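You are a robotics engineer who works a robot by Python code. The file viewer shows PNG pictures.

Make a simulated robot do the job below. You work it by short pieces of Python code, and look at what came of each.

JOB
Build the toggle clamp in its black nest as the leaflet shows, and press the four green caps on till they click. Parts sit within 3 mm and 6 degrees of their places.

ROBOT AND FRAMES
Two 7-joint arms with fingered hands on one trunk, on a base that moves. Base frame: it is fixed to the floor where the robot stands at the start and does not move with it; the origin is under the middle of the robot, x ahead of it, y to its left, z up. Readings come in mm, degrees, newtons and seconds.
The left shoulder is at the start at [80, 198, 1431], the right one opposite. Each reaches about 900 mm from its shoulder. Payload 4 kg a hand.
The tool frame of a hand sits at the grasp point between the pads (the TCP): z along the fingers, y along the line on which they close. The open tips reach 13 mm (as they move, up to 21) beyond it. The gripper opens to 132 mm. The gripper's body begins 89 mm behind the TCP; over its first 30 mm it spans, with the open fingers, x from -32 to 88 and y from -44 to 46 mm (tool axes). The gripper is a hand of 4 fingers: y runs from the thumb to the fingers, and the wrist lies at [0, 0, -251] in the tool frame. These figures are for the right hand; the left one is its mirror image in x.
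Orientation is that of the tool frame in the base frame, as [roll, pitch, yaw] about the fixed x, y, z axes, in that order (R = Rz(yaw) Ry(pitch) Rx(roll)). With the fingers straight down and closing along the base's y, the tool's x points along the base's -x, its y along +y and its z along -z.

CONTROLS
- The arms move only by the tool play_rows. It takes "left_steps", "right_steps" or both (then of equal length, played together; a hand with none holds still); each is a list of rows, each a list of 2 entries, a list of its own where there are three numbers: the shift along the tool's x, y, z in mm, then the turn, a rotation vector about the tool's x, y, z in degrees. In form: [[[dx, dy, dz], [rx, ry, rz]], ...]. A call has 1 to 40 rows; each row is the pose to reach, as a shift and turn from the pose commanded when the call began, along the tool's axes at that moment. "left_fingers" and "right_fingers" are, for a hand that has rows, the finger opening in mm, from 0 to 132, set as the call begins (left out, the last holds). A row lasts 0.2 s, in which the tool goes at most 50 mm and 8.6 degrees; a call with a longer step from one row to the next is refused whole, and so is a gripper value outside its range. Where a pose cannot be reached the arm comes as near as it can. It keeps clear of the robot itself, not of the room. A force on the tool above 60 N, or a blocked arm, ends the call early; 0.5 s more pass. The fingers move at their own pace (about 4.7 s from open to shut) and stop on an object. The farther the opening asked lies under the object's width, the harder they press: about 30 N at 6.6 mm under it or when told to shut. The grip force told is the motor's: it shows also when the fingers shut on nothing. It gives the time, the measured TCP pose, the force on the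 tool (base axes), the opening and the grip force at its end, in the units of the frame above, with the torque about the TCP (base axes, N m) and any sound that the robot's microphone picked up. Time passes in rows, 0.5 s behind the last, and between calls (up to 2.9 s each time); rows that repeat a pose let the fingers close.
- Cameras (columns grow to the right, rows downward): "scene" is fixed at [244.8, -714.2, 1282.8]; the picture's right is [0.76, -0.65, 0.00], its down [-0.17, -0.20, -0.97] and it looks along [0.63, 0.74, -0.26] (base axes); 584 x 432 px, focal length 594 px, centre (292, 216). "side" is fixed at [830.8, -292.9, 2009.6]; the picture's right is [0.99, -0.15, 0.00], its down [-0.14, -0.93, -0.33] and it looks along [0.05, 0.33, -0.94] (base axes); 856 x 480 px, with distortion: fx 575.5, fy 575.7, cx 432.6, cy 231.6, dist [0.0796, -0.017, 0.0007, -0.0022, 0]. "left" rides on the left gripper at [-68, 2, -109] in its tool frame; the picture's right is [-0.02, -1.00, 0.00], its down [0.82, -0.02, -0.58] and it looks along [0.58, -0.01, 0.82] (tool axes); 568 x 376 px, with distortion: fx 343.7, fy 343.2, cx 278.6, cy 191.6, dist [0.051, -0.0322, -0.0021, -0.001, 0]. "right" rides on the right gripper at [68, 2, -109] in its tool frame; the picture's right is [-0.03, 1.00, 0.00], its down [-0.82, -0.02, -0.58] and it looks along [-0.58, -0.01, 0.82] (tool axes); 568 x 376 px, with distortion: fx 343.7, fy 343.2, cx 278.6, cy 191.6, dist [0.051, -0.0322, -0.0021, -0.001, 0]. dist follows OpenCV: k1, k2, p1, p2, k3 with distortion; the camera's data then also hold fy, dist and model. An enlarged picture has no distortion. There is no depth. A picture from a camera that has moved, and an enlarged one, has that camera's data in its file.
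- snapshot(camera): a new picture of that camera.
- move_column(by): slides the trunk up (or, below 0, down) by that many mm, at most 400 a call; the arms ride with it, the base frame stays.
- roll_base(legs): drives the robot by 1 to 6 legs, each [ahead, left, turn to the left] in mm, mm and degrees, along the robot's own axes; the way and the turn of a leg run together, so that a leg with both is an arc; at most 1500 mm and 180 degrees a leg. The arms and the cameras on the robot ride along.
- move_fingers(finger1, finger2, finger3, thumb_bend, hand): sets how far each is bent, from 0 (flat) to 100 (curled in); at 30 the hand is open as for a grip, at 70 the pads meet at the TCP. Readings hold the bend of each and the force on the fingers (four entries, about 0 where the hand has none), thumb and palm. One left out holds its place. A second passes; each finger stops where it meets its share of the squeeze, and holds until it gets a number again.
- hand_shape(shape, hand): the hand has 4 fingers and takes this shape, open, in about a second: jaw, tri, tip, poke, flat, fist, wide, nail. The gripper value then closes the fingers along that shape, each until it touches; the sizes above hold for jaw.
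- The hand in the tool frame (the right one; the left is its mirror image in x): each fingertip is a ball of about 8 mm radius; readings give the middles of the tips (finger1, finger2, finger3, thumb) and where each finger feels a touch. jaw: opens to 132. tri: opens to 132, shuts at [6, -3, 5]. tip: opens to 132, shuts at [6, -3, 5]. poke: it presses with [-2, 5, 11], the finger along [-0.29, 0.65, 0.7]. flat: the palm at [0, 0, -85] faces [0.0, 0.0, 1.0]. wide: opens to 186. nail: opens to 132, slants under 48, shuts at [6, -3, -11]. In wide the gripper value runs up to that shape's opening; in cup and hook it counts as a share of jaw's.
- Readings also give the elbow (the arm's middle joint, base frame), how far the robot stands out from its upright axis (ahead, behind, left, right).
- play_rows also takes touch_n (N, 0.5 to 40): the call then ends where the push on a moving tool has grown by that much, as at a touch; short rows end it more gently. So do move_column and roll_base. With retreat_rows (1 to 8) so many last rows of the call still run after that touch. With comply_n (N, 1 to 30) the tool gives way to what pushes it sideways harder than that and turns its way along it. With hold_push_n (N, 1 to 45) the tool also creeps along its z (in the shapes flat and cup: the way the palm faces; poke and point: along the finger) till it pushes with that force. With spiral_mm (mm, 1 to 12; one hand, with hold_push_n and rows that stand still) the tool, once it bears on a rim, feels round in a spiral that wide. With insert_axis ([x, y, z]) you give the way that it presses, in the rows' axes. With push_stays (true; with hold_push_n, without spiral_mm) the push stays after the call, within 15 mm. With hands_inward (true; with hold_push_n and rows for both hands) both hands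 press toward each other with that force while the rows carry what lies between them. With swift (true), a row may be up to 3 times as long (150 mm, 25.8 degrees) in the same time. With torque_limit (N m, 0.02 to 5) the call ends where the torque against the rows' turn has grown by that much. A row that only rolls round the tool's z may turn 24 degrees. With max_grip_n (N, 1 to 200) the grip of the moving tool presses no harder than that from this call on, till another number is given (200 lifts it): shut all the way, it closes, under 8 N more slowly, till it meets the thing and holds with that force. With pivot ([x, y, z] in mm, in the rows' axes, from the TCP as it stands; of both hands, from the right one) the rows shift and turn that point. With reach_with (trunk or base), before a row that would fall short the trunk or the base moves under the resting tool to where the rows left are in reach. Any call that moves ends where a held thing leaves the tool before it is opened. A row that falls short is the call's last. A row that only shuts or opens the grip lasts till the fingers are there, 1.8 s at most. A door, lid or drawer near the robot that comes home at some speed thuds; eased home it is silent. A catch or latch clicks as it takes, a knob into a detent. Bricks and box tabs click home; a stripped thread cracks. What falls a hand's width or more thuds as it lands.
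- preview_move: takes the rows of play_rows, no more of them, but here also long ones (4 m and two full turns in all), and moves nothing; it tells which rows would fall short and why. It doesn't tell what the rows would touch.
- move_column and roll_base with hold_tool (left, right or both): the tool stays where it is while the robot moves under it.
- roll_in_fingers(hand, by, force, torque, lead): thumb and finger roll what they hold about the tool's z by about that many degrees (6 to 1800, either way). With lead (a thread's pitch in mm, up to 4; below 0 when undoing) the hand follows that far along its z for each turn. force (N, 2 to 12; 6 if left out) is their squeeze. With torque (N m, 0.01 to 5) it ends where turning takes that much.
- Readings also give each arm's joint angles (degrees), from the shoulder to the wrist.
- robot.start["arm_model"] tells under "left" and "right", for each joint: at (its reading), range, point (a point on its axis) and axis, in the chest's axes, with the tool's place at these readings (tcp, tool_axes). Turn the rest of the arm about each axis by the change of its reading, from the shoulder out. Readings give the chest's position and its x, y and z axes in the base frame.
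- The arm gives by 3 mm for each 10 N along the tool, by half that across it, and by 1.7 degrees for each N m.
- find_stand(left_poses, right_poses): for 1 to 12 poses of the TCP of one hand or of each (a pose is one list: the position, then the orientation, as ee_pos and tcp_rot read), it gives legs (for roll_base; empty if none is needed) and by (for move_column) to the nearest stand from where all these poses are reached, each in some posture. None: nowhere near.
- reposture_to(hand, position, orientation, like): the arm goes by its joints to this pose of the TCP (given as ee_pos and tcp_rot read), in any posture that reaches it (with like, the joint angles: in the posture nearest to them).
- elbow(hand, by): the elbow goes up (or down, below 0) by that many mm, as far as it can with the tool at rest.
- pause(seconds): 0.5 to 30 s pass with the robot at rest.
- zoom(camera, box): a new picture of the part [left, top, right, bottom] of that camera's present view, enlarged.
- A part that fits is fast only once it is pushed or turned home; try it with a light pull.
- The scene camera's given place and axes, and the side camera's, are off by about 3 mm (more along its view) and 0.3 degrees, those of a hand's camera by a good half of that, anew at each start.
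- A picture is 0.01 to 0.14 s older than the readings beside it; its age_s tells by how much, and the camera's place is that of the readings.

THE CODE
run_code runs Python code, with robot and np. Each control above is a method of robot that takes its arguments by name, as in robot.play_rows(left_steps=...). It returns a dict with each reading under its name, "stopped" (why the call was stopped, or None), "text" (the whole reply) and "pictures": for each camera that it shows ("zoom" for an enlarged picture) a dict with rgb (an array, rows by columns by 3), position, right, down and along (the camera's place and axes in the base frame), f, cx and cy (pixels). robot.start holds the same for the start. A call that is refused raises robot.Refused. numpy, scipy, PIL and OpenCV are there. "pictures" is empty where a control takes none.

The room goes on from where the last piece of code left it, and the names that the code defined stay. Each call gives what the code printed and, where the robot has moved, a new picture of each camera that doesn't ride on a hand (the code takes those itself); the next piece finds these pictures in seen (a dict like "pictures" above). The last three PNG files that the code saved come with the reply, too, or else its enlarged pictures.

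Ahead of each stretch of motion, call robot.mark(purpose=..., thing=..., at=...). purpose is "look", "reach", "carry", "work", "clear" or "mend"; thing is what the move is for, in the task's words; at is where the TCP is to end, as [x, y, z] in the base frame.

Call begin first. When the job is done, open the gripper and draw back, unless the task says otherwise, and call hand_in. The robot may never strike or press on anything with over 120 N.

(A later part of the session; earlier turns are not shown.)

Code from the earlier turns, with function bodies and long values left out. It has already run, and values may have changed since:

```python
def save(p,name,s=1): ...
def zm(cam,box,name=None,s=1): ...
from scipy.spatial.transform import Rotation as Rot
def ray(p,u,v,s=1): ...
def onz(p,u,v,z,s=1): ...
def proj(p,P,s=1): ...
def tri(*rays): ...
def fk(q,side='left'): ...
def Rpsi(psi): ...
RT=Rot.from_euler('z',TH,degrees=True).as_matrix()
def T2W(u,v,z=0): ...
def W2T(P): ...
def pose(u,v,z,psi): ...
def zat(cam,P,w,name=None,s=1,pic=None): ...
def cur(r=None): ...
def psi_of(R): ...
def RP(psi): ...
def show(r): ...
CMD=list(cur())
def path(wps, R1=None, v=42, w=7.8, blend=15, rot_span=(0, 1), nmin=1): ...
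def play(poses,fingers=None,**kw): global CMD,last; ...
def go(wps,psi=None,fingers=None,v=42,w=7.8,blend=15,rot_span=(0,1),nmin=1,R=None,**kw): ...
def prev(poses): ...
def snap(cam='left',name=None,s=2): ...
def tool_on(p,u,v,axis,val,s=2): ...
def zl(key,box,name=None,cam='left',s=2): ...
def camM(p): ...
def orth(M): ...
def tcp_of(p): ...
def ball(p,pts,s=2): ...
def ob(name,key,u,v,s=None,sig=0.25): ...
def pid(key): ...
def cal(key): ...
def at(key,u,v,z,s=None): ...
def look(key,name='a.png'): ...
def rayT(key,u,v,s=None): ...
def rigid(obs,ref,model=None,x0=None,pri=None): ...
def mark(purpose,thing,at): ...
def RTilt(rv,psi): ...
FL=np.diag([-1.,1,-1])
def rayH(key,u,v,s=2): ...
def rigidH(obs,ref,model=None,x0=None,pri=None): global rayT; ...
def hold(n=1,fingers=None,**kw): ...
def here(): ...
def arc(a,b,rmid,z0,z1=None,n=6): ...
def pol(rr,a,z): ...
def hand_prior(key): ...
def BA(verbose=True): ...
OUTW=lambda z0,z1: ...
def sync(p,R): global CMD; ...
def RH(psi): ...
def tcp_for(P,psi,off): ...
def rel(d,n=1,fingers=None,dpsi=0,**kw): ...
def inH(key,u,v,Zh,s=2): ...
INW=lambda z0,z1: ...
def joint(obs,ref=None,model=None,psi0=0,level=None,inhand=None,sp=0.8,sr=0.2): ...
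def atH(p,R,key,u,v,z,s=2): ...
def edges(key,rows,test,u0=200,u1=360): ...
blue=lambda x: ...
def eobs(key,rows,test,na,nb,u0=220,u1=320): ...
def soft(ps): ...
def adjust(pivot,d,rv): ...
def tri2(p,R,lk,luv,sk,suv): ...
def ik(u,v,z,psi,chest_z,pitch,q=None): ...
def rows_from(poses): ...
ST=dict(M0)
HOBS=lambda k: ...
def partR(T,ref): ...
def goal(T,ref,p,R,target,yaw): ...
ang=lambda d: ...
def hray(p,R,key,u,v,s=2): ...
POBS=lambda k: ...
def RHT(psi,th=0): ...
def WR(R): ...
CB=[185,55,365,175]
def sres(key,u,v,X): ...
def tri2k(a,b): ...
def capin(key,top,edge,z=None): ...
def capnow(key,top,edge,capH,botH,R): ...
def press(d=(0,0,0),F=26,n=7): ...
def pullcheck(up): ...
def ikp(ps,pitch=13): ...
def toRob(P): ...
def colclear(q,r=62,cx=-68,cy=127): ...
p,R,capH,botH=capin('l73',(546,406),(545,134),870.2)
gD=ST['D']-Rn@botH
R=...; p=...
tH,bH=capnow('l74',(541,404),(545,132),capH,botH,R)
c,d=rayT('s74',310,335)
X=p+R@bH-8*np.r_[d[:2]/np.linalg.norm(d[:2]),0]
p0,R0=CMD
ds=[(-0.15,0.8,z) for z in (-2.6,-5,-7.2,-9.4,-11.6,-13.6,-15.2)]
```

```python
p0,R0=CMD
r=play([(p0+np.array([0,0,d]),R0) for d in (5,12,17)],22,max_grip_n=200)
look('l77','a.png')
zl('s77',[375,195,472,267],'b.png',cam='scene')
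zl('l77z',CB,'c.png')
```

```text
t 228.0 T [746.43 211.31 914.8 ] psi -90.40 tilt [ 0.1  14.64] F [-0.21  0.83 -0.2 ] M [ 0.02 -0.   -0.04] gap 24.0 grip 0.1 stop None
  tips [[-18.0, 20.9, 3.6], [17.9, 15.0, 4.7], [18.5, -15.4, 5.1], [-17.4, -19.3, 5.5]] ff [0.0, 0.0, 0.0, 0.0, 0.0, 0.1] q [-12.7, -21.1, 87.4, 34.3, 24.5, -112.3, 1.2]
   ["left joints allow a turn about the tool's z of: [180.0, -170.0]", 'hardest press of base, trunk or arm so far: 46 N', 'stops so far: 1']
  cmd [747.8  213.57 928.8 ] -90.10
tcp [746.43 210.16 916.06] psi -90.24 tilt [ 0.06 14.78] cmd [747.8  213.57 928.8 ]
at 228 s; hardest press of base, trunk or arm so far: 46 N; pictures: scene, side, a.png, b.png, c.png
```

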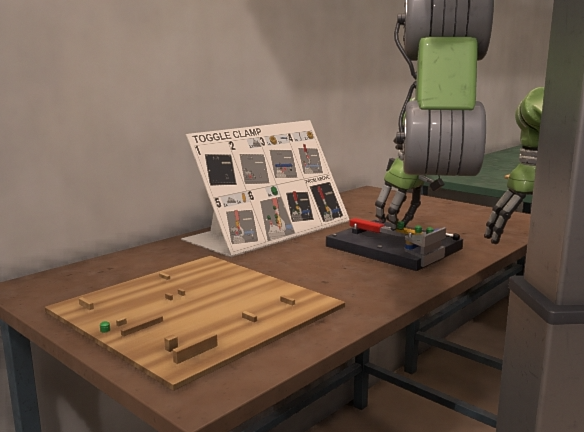

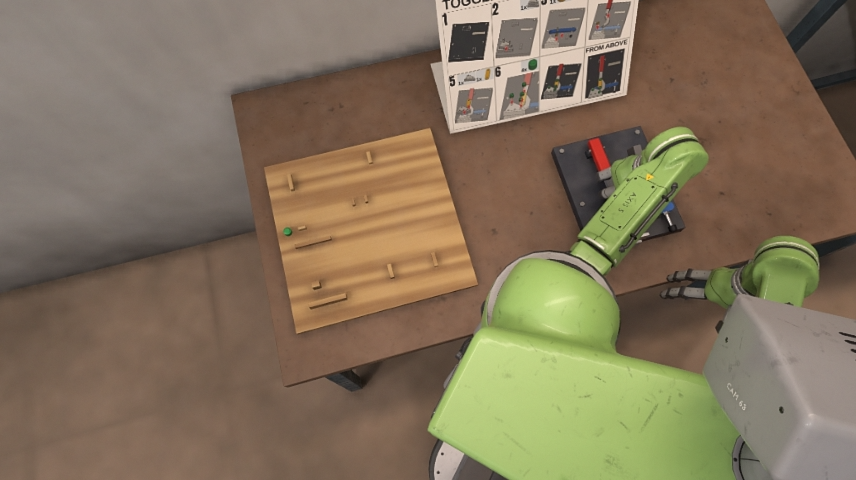

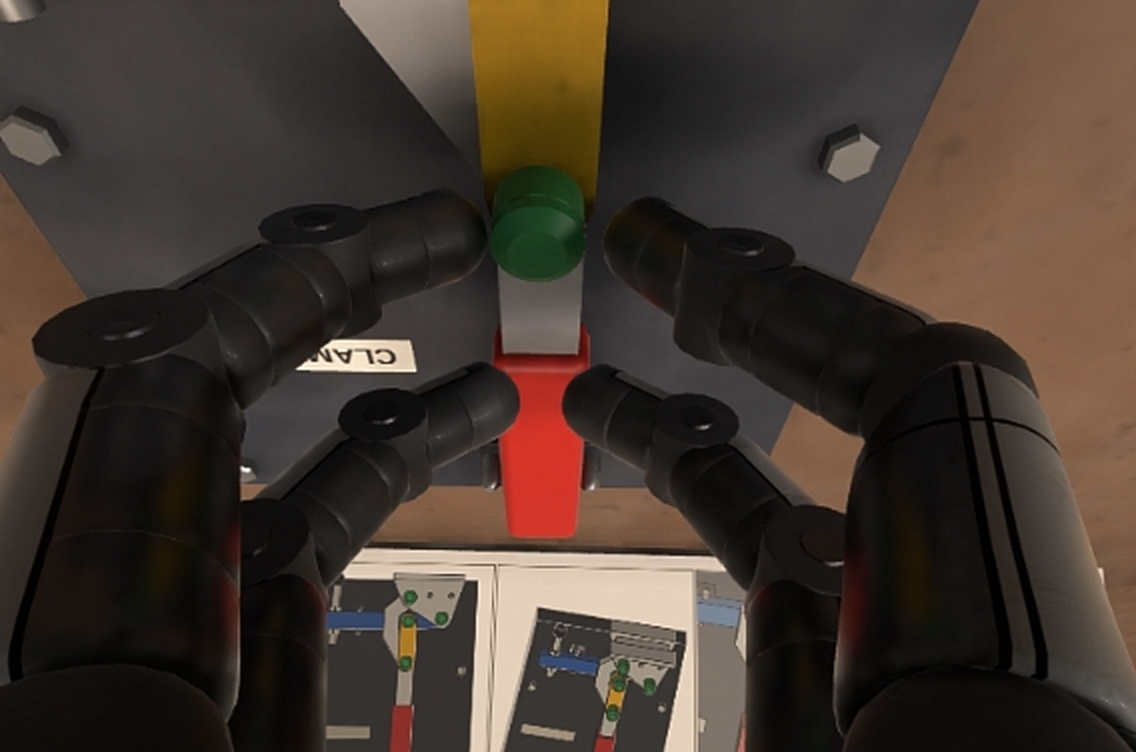

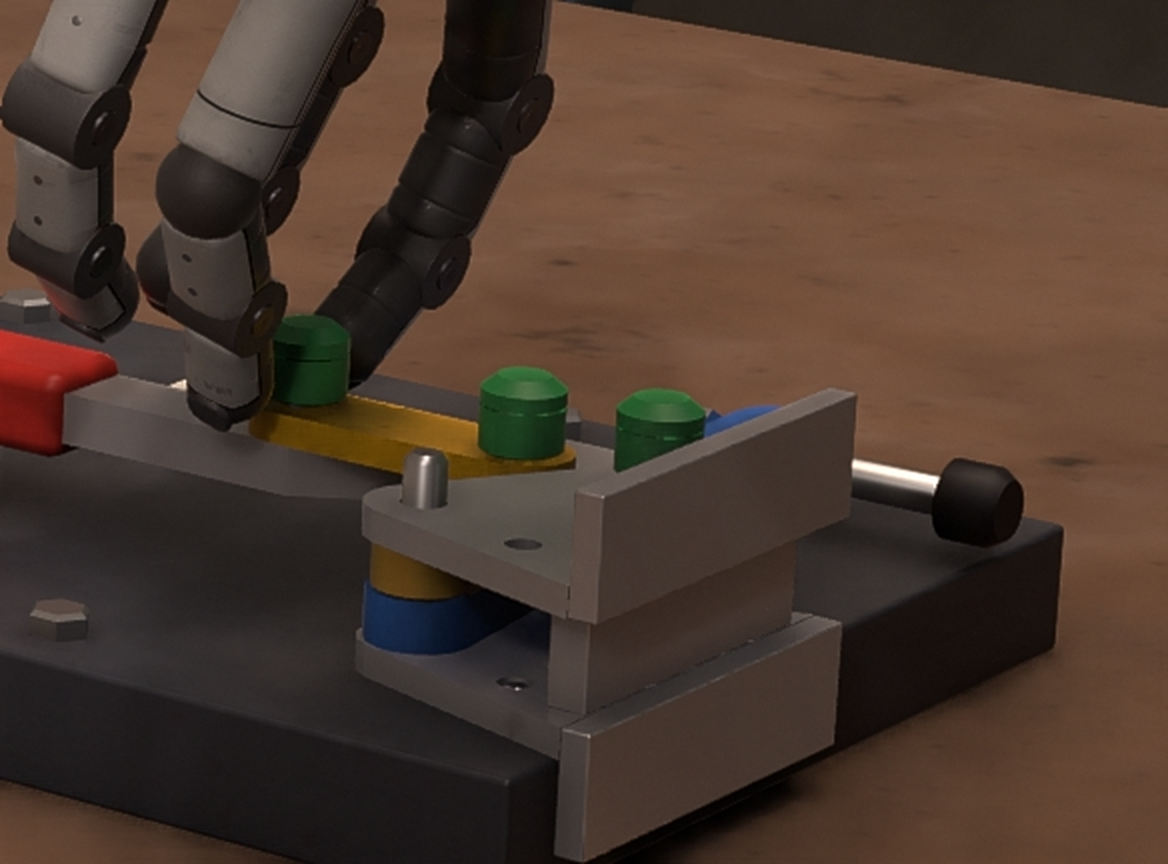

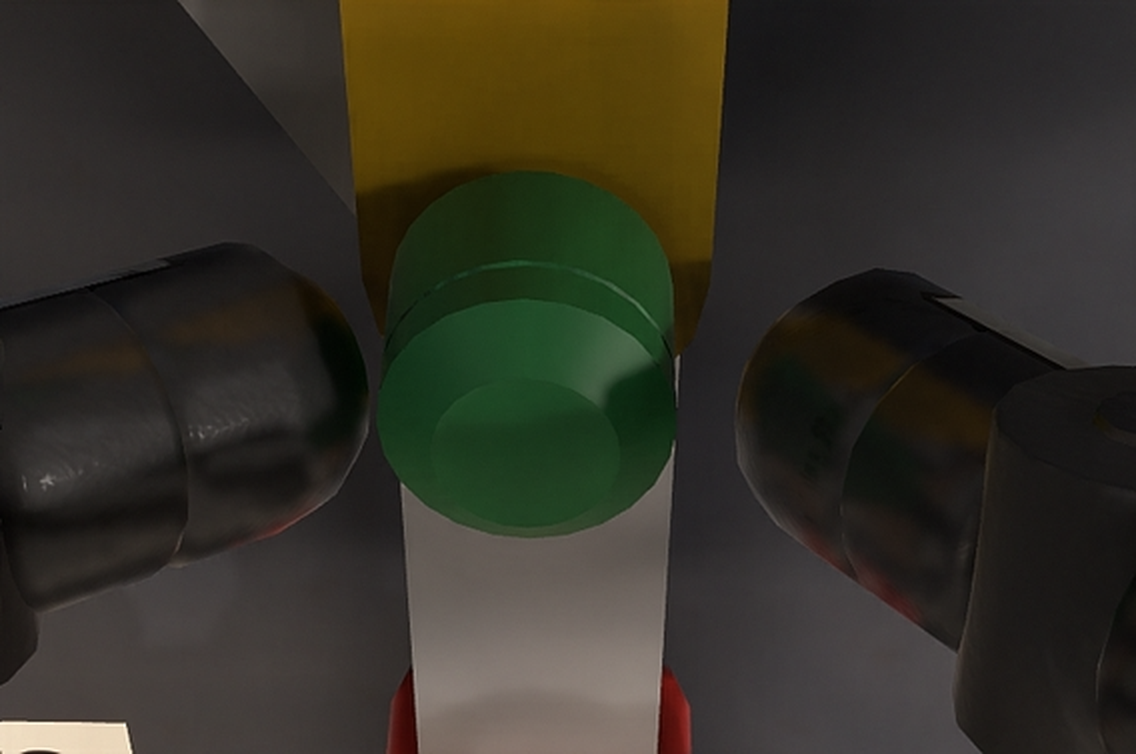

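```python
p,R=joint([('S','boltR','l77',28,143),('S','boltL','l77',850,160)])
cD=atH(p,R,'l77z',525,452,911.8);print(cD-ST['D'])
c,d=rayT('s77',309,323.5);print(c+d*((cD-c)@d)-cD)
sync(p,R)
Rn=RH(-90);OFFP=np.array([18.0,0.7,-5.])
g=np.r_[cD[:2],922.5]-Rn@OFFP
mark('work','green cap',g-[0,0,5])
def pivpath(P1,R1,ss,sr=None):
    R0=RT.T@CMD[1]@FL;P0=here()+R0@OFFP;rv=Rot.from_matrix(R1@R0.T).as_rotvec();out=[]
    for s,t in zip(ss,sr or ss):
        Rr=Rot.from_rotvec(rv*t).as_matrix()@R0;out.append((T2W(*(P0+(np.array(P1)-P0)*s-Rr@OFFP)),WR(Rr)))
    return out
r=play(pivpath(np.r_[cD[:2],922.5],Rn,(0.25,0.6,0.88,1),(0.15,0.5,0.85,1)))
r=hold(2,0,max_grip_n=12)
look('l78','a.png')
zl('s78',[375,195,472,267],'b.png',cam='scene')
zl('l78z',CB,'c.png')
```

```text
hand [746.28 210.38 914.91] d [-0.15 -0.35 -0.52 -0.01  0.08 -0.07] cmd [747.8  213.57 928.8 ] res/sig [0.3, 0.1]
[0.39 0.08 6.42]
[ 0.4  -0.76 -0.24]
t 229.3 T [748.97 210.61 929.6 ] psi -89.80 tilt [-0.   0.2] F [-0.84  0.6   0.4 ] M [-0.06  0.02  0.  ] gap 22.3 grip 0.0 stop None
  tips [[-17.1, 18.7, 5.0], [18.2, 18.2, 5.2], [18.5, -18.8, 6.7], [-17.5, -18.7, 5.1]] ff [0.1, 0.1, 0.0, 0.0, 0.1, 0.0] q [-6.2, -8.5, 87.1, 20.8, 42.6, -123.2, 2.5]
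   ["left joints allow a turn about the tool's z of: [200.0, -170.0]", 'hardest press of base, trunk or arm so far: 46 N', 'stops so far: 1']
  cmd [747.56 210.76 927.5 ] -90.00
t 230.7 T [749.17 212.3  927.8 ] psi -89.80 tilt [-0.   0.3] F [1.82 0.09 0.8 ] M [-0.03 -0.03  0.06] gap 0.0 grip 3.1 stop None
  tips [[-17.2, 5.7, 5.4], [18.0, 6.8, 4.8], [17.8, -5.1, 6.3], [-18.9, -7.7, 5.2]] ff [0.0, 0.0, 0.0, 0.0, 0.0, 0.0] q [-6.2, -8.1, 86.9, 20.7, 42.5, -123.1, 2.5]
   ['left_mean force: [0.45, -0.28, 0.26]', 'right_mean force: [-0.01, 0.03, 0.12]', "left joints allow a turn about the tool's z of: [200.0, -170.0]", 'hardest press of base, trunk or arm so far: 46 N', 'stops so far: 1']
  cmd [747.56 210.76 927.5 ] -90.00
tcp [749.28 210.79 928.32] psi -89.83 tilt [-0.02  0.35] cmd [747.56 210.76 927.5 ]
at 231 s; hardest press of base, trunk or arm so far: 46 N; pictures: scene, side, a.png, b.png, c.png
```

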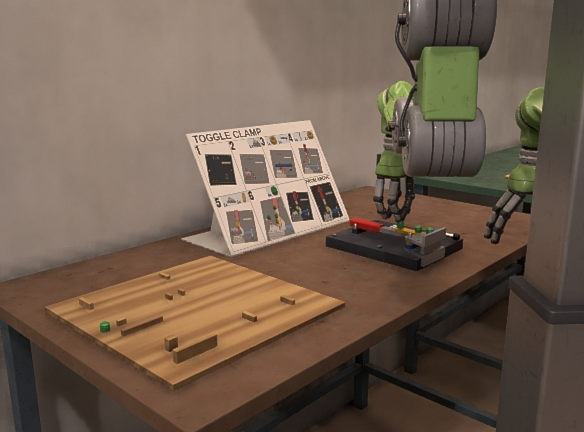

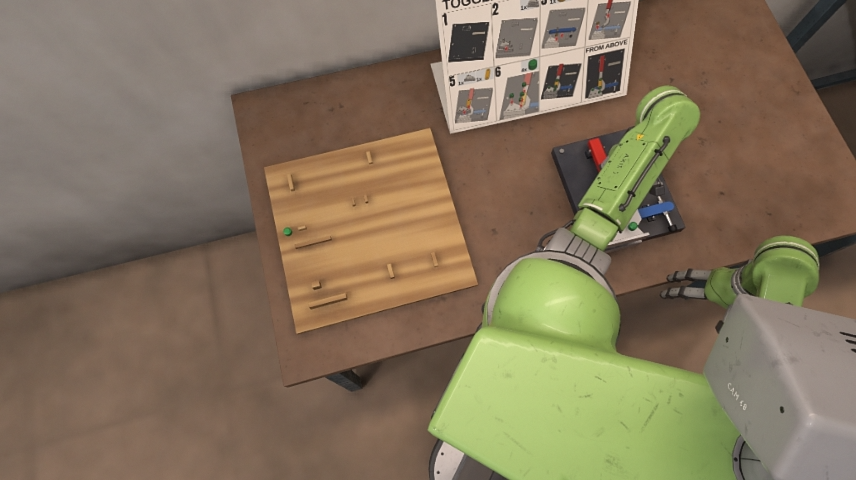

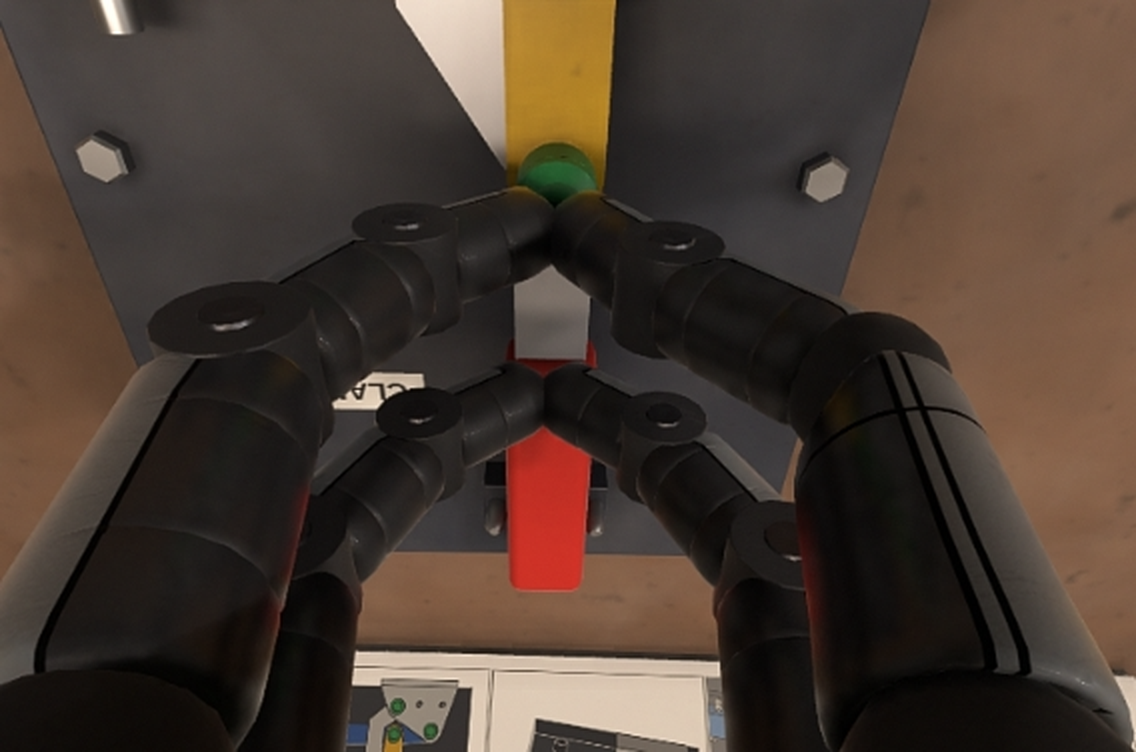

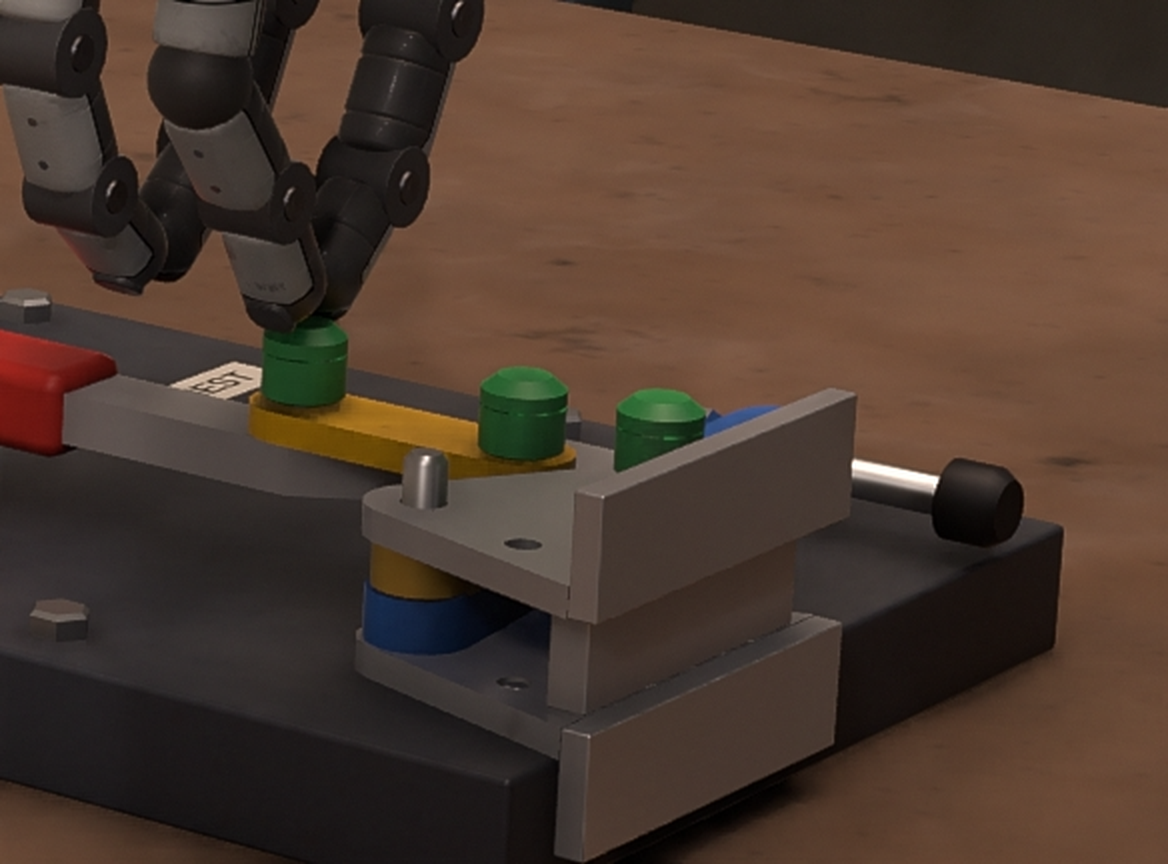

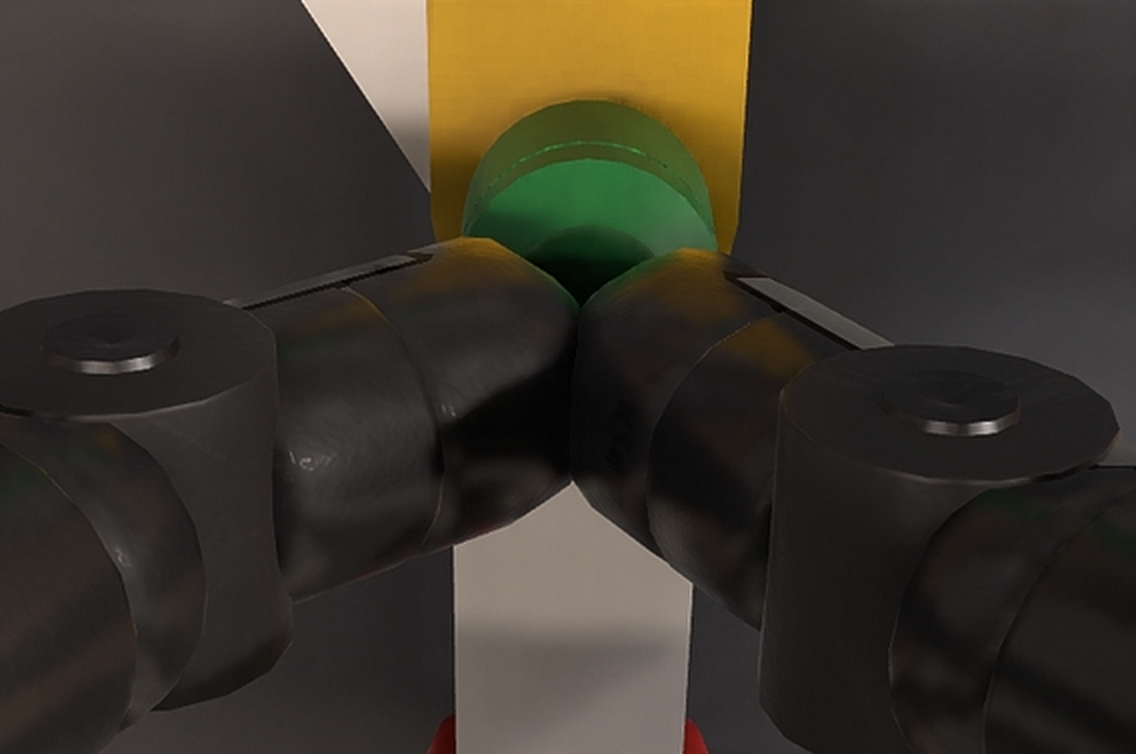

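```python
p,R=joint([('S','boltR','l78',101,160),('S','boltL','l78',827,180)])
cD=atH(p,R,'l78z',591,225,911.8)+[0,4.8,0];tip=p+R@inH('l78z',574,396,-5)
d=cD-tip;print(cD,tip,d)
if np.linalg.norm(d[:2])<3:
    p0,R0=CMD
    q=(p0+RT@np.array([d[0]-0.5,d[1],-2]),R0)
    r=play([q]*8,hold_push_n=30,max_grip_n=200)
look('l79','a.png')
zl('s79',[375,195,472,267],'b.png',cam='scene')
zl('l79z',CB,'c.png')
```

```text
hand [749.22 211.81 928.02] d [-0.    0.27 -0.04  0.02  0.05 -0.13] cmd [747.56 210.76 927.5 ] res/sig [0.3, 0.3]
[747.99 192.63 911.8 ] [748.79 193.6  922.91] [ -0.81  -0.97 -11.11]
t 232.5 T [749.9  211.71 924.7 ] psi -90.00 tilt [0.8 0.1] F [ 1.93  0.99 28.8 ] M [-0.58  0.03  0.02] gap 0.8 grip 5.2 stop None
  tips [[-18.1, 5.0, 4.2], [18.0, 6.8, 4.8], [18.1, -4.4, 5.4], [-17.7, -8.0, 4.2]] ff [21.0, 0.0, 0.1, 0.0, 15.6, 0.0] q [-5.9, -7.4, 85.5, 20.8, 42.4, -121.8, 1.4]
   ['left_mean force: [2.04, 1.67, 25.43]', 'left_touch: [[-18.6, 2.9, 12.4], -, -, [-20.8, -8.1, 11.9]]', 'right_mean force: [-0.27, 0.01, 0.16]', "left joints allow a turn about the tool's z of: [200.0, -170.0]", 'heard: snap', 'hardest press of base, trunk or arm so far: 46 N', 'stops so far: 1']
  cmd [749.9  211.71 924.7 ] -90.00
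tcp [751.66 211.63 924.71] psi -89.83 tilt [0.78 0.1 ] cmd [749.9  211.71 924.7 ]
at 233 s; hardest press of base, trunk or arm so far: 46 N; pictures: scene, side, a.png, b.png, c.png
```

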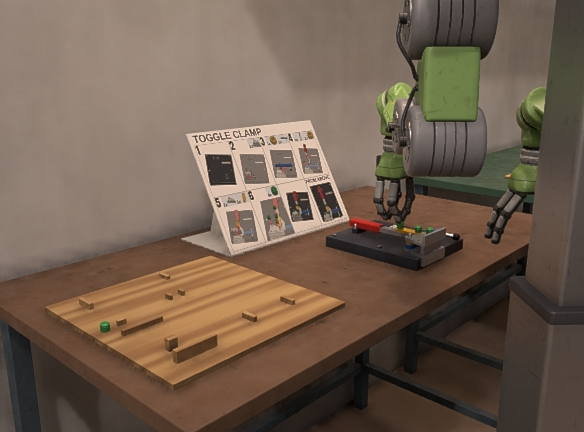

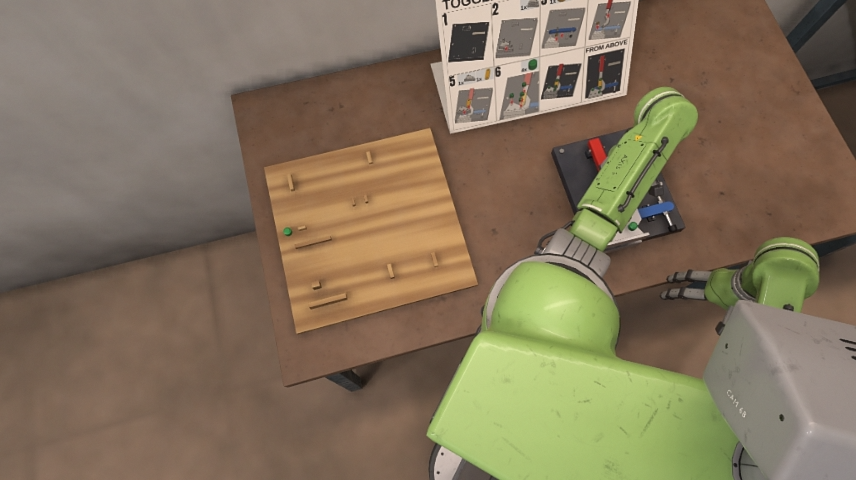

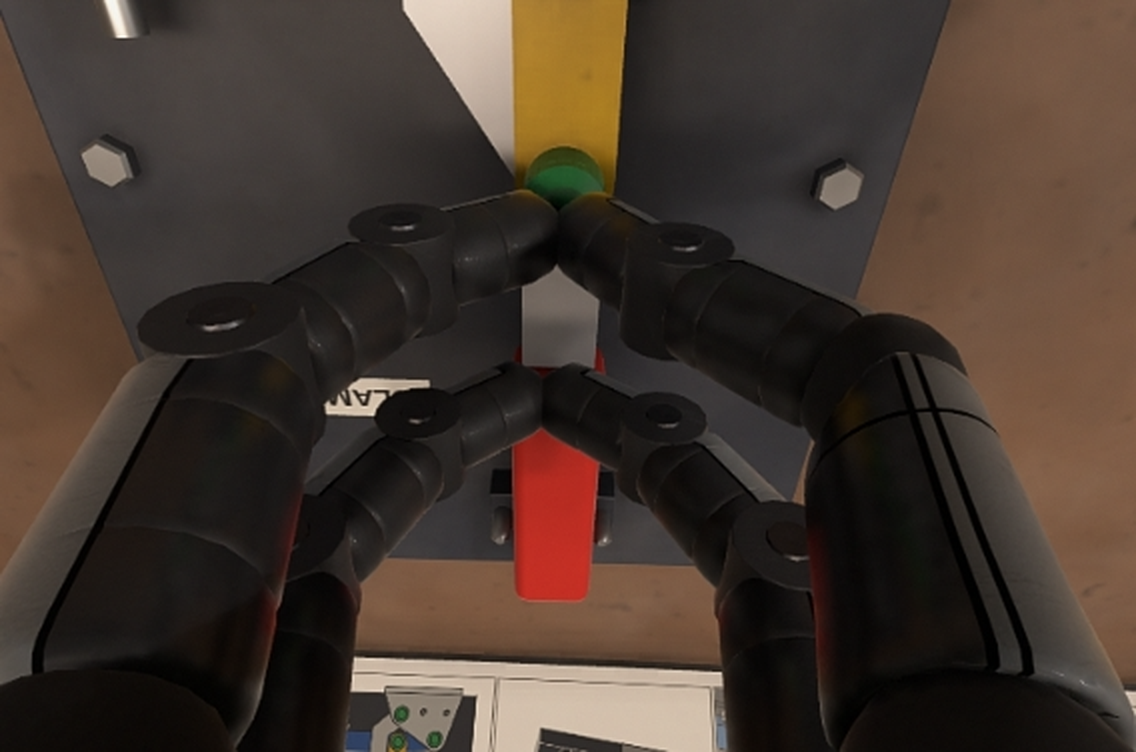

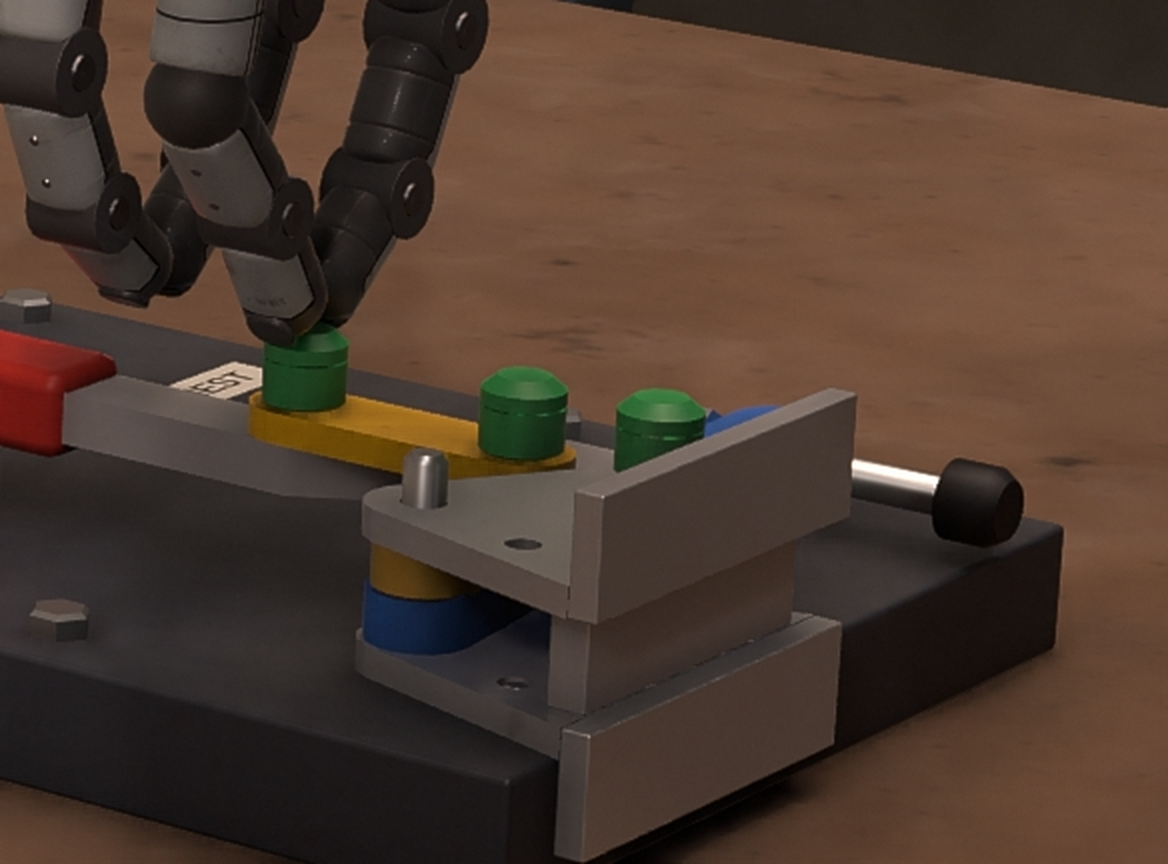

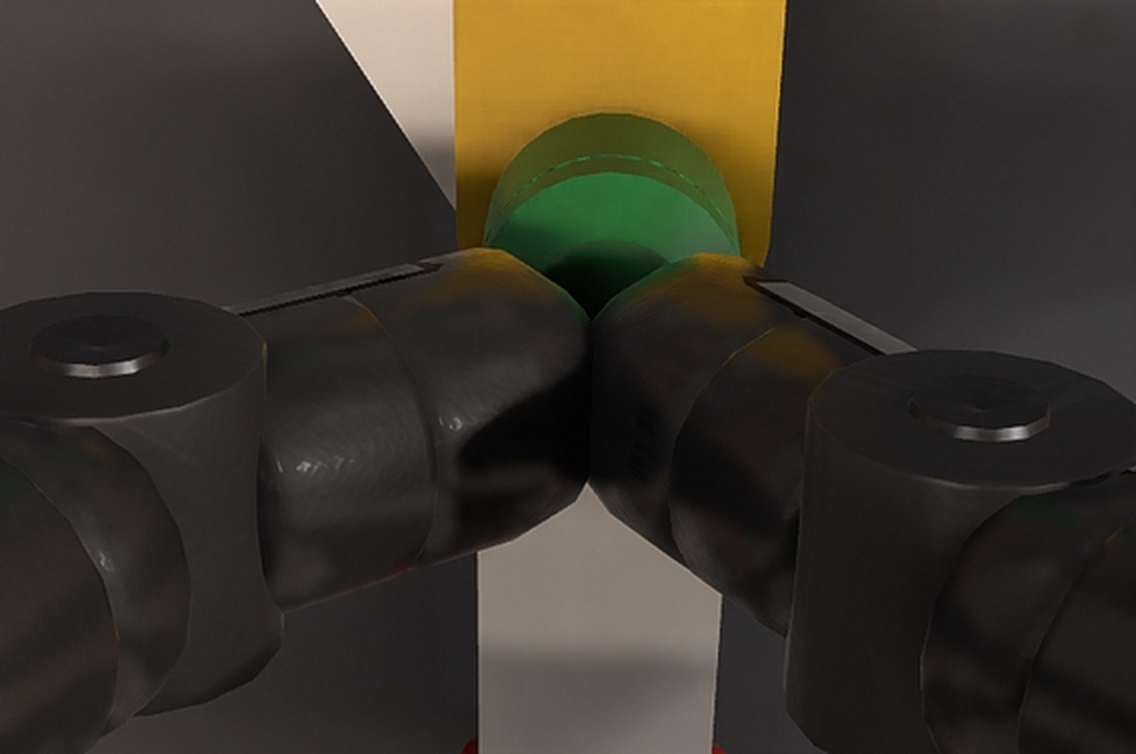

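```python
def regrip_pull(F,zb=907.3,lat=(0.3,0,0)):
    p,R=hand_prior(LASTK);znow=(p+R@OFFP)[2];un=0.55*F;fin=un-(znow-zb)
    p0,R0=CMD;l=RT@np.array(lat,float)
    r=play([(p0+l+np.array([0,0,d]),R0) for d in (0.65*un,un+1,un+1,un+0.5,(un+fin)/2,fin)],25,max_grip_n=200)
    r=hold(2,0,max_grip_n=6)
    f=max(0,r['left_contact_force'][2])
    r=rel([0,0,3.5+0.6*f],3);return r
LASTK='l79'
r=regrip_pull(28.8)
look('l80','a.png')
zl('s80',[375,195,472,267],'b.png',cam='scene')
```

```text
t 234.1 T [746.89 210.05 911.7 ] psi -89.90 tilt [-0.   0.2] F [-0.42 -0.15  1.1 ] M [ 0.02 -0.04 -0.03] gap 24.5 grip 0.0 stop None
  tips [[-17.3, 21.8, 5.7], [18.1, 20.3, 5.3], [18.2, -20.8, 5.6], [-18.1, -21.0, 6.2]] ff [0.0, 0.1, 0.0, 0.0, 0.1, 0.0] q [-6.2, -8.8, 84.9, 21.6, 40.9, -120.4, 0.9]
   ["left joints allow a turn about the tool's z of: [200.0, -170.0]", 'hardest press of base, trunk or arm so far: 46 N', 'stops so far: 1']
  cmd [750.2  211.71 928.16] -90.00
t 235.8 T [747.02 211.14 910.1 ] psi -89.90 tilt [-0.   0.3] F [-0.96 -0.49 -0.2 ] M [0.01 0.04 0.02] gap 7.4 grip 6.1 stop None
  tips [[-18.3, 15.2, 5.2], [17.9, 6.3, 4.2], [17.2, -6.0, 4.7], [-17.8, -12.4, 4.8]] ff [5.0, 0.0, 0.0, 0.1, 5.4, 0.0] q [-6.2, -8.9, 84.9, 21.6, 40.8, -120.3, 0.8]
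   ['left_mean force: [-0.13, 0.14, 0.05]', 'left_touch: [[-19.4, 8.9, 3.7], -, -, [-16.9, -6.4, 4.8]]', 'right_mean force: [-0.04, 0.13, -0.12]', "left joints allow a turn about the tool's z of: [200.0, -170.0]", 'hardest press of base, trunk or arm so far: 46 N', 'stops so far: 1']
  cmd [750.2  211.71 928.16] -90.00
t 236.7 T [746.54 212.2  911.4 ] psi -89.90 tilt [-0.1  0.4] F [-0.09 -0.79 -4.1 ] M [0.06 0.03 0.02] gap 6.5 grip 6.0 stop None
  tips [[-18.3, 15.2, 5.2], [17.9, 6.3, 4.2], [17.2, -6.0, 4.7], [-17.8, -12.4, 4.8]] ff [5.0, 0.1, 0.0, 0.1, 4.6, 0.1] q [-6.3, -9.2, 85.5, 21.6, 41.0, -120.7, 1.1]
   ['left_touch: [[-17.8, 10.0, 3.5], -, -, [-18.3, -6.2, 4.9]]', "left joints allow a turn about the tool's z of: [200.0, -170.0]", 'hardest press of base, trunk or arm so far: 46 N', 'stops so far: 1']
  cmd [750.2  211.71 931.66] -90.00
tcp [746.94 210.55 913.54] psi -89.78 tilt [-0.15  0.37] cmd [750.2  211.71 931.66]
at 237 s; hardest press of base, trunk or arm so far: 46 N; pictures: scene, side, a.png, b.png
```

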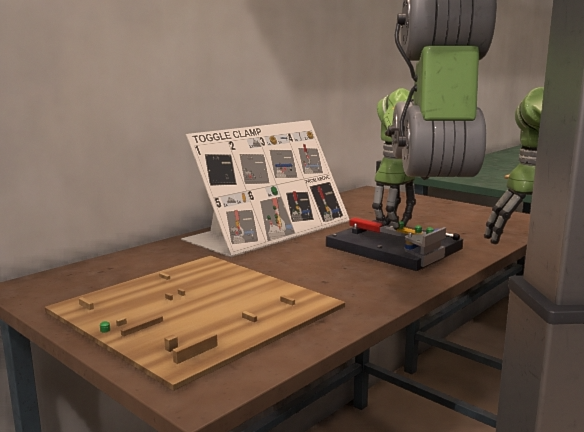

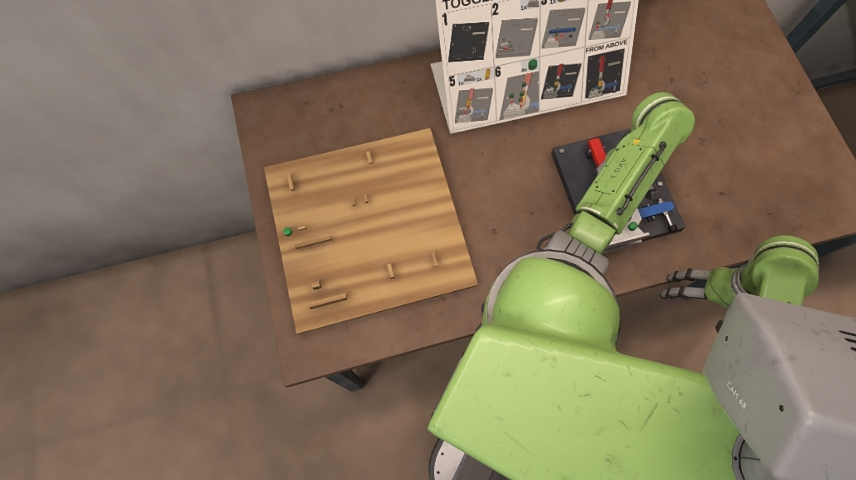

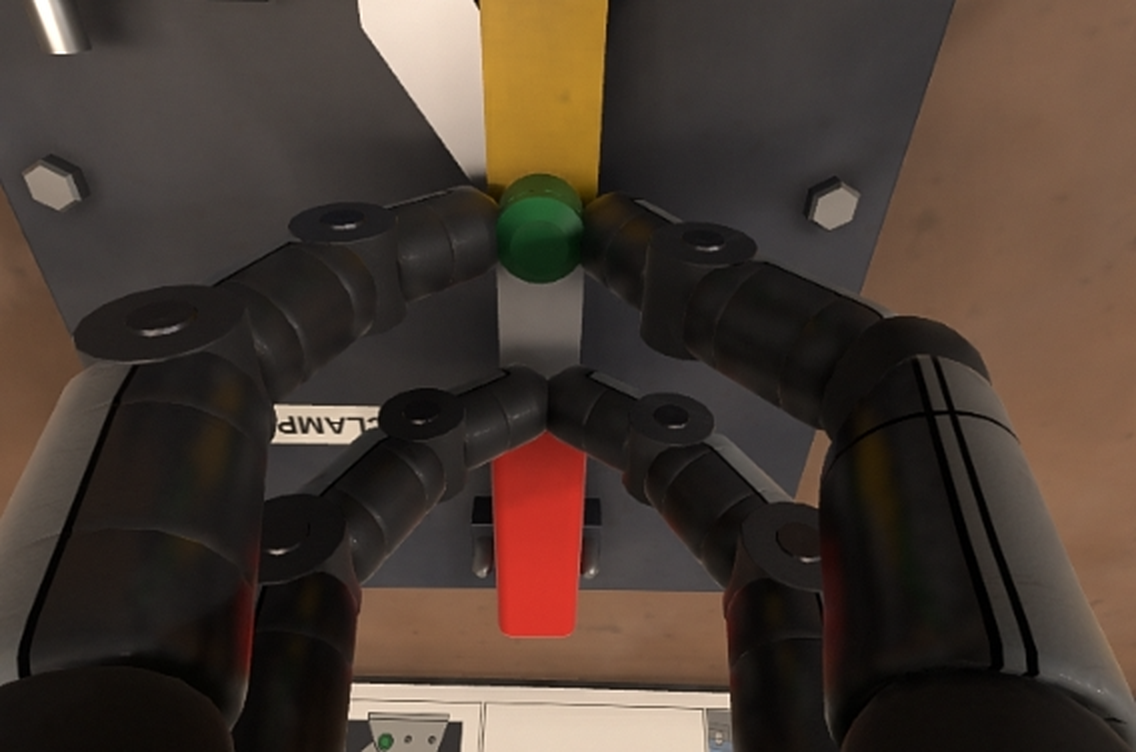

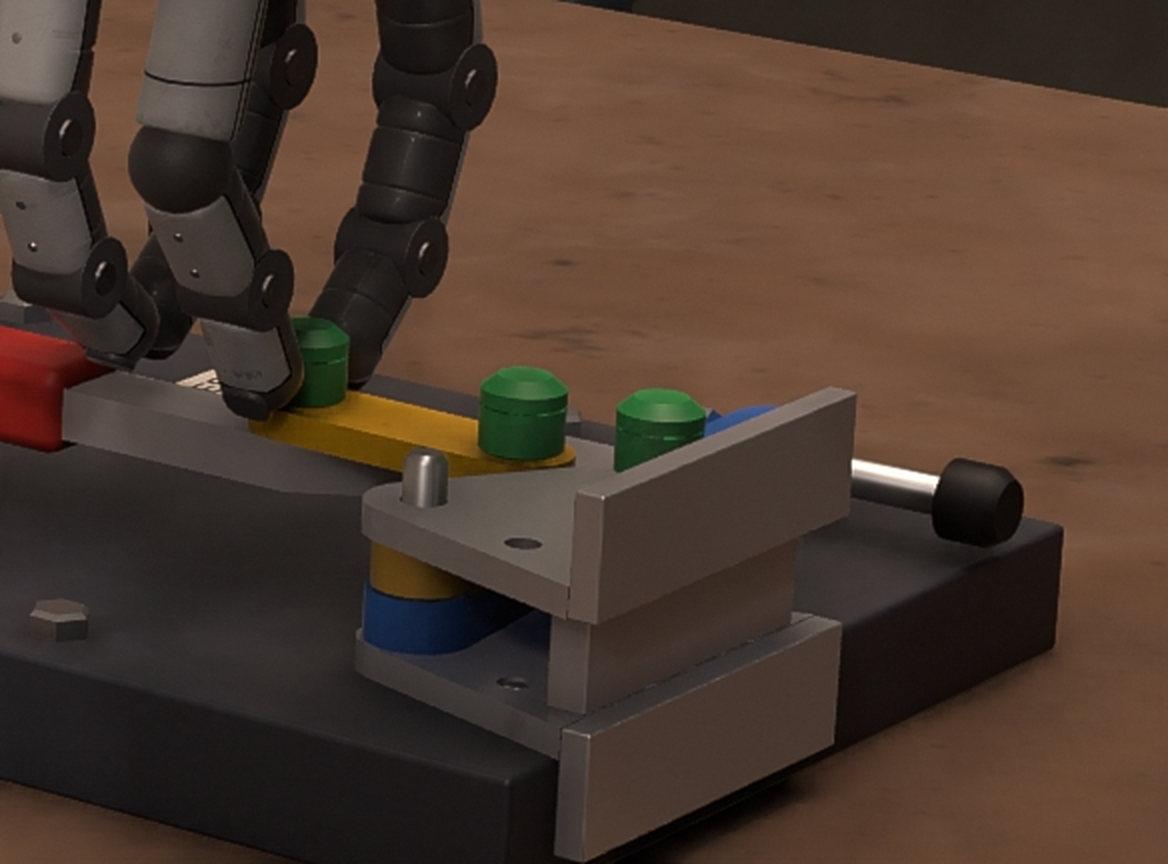

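```python
mark('clear','green cap',(747,210,930))
p0,R0=CMD
r=play([(p0+np.array([0,0,d]),R0) for d in (-2.5,-3,-3,0,8,15.5)],23,max_grip_n=200)
look('l81',None);sync(*hand_prior('l81'))
Rn=RHT(-90,10);OFFP=np.array([18.0,0.2,-5.])
g=np.r_[ST['B'][:2]+[0.2,0.2],923.8]-Rn@OFFP
mark('mend','green cap',g-[0,0,5])
r=play(soft(path([g+[0,15,2],g],WR(Rn),v=24,blend=8)),0)
look('l82','a.png')
zl('s82',[375,195,472,267],'b.png',cam='scene')
zl('l82z',CB,'c.png')
```

```text
t 238.4 T [747.14 210.42 930.2 ] psi -90.00 tilt [0.  0.3] F [-0.19  0.12 -0.2 ] M [-0.01  0.03  0.  ] gap 22.6 grip 0.1 stop None
  tips [[-17.4, 20.2, 4.9], [18.2, 19.0, 4.6], [18.1, -18.8, 5.3], [-17.5, -20.3, 5.6]] ff [0.0, 0.1, 0.0, 0.0, 0.1, 0.0] q [-6.3, -8.8, 87.9, 20.5, 42.6, -123.3, 2.6]
   ["left joints allow a turn about the tool's z of: [200.0, -170.0]", 'hardest press of base, trunk or arm so far: 46 N', 'stops so far: 1']
  cmd [750.2  211.71 947.16] -90.00
tcp [747.43 210.42 929.9 ] psi -89.84 tilt [0.01 0.25] cmd [750.2  211.71 947.16]
t 240.2 T [748.76 134.83 931.3 ] psi -89.90 tilt [0.28 9.95] F [0.17 0.58 0.5 ] M [-0.01 -0.03 -0.01] gap 0.1 grip 5.3 stop None
  tips [[-18.3, 6.4, 4.3], [18.2, 6.0, 5.5], [17.5, -5.8, 5.4], [-19.0, -5.4, 5.4]] ff [0.0, 0.1, 0.0, 0.1, 0.0, 0.0] q [-19.7, -30.4, 96.4, 36.5, 32.5, -120.7, 13.0]
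   ["left joints allow a turn about the tool's z of: [210.0, -150.0]", 'hardest press of base, trunk or arm so far: 46 N', 'stops so far: 1']
  cmd [748.93 134.27 931.85] -90.00
tcp [749.45 135.07 931.47] psi -89.83 tilt [0.15 9.82] cmd [748.93 134.27 931.85]
at 240 s; hardest press of base, trunk or arm so far: 46 N; pictures: scene, side, a.png, b.png, c.png
```

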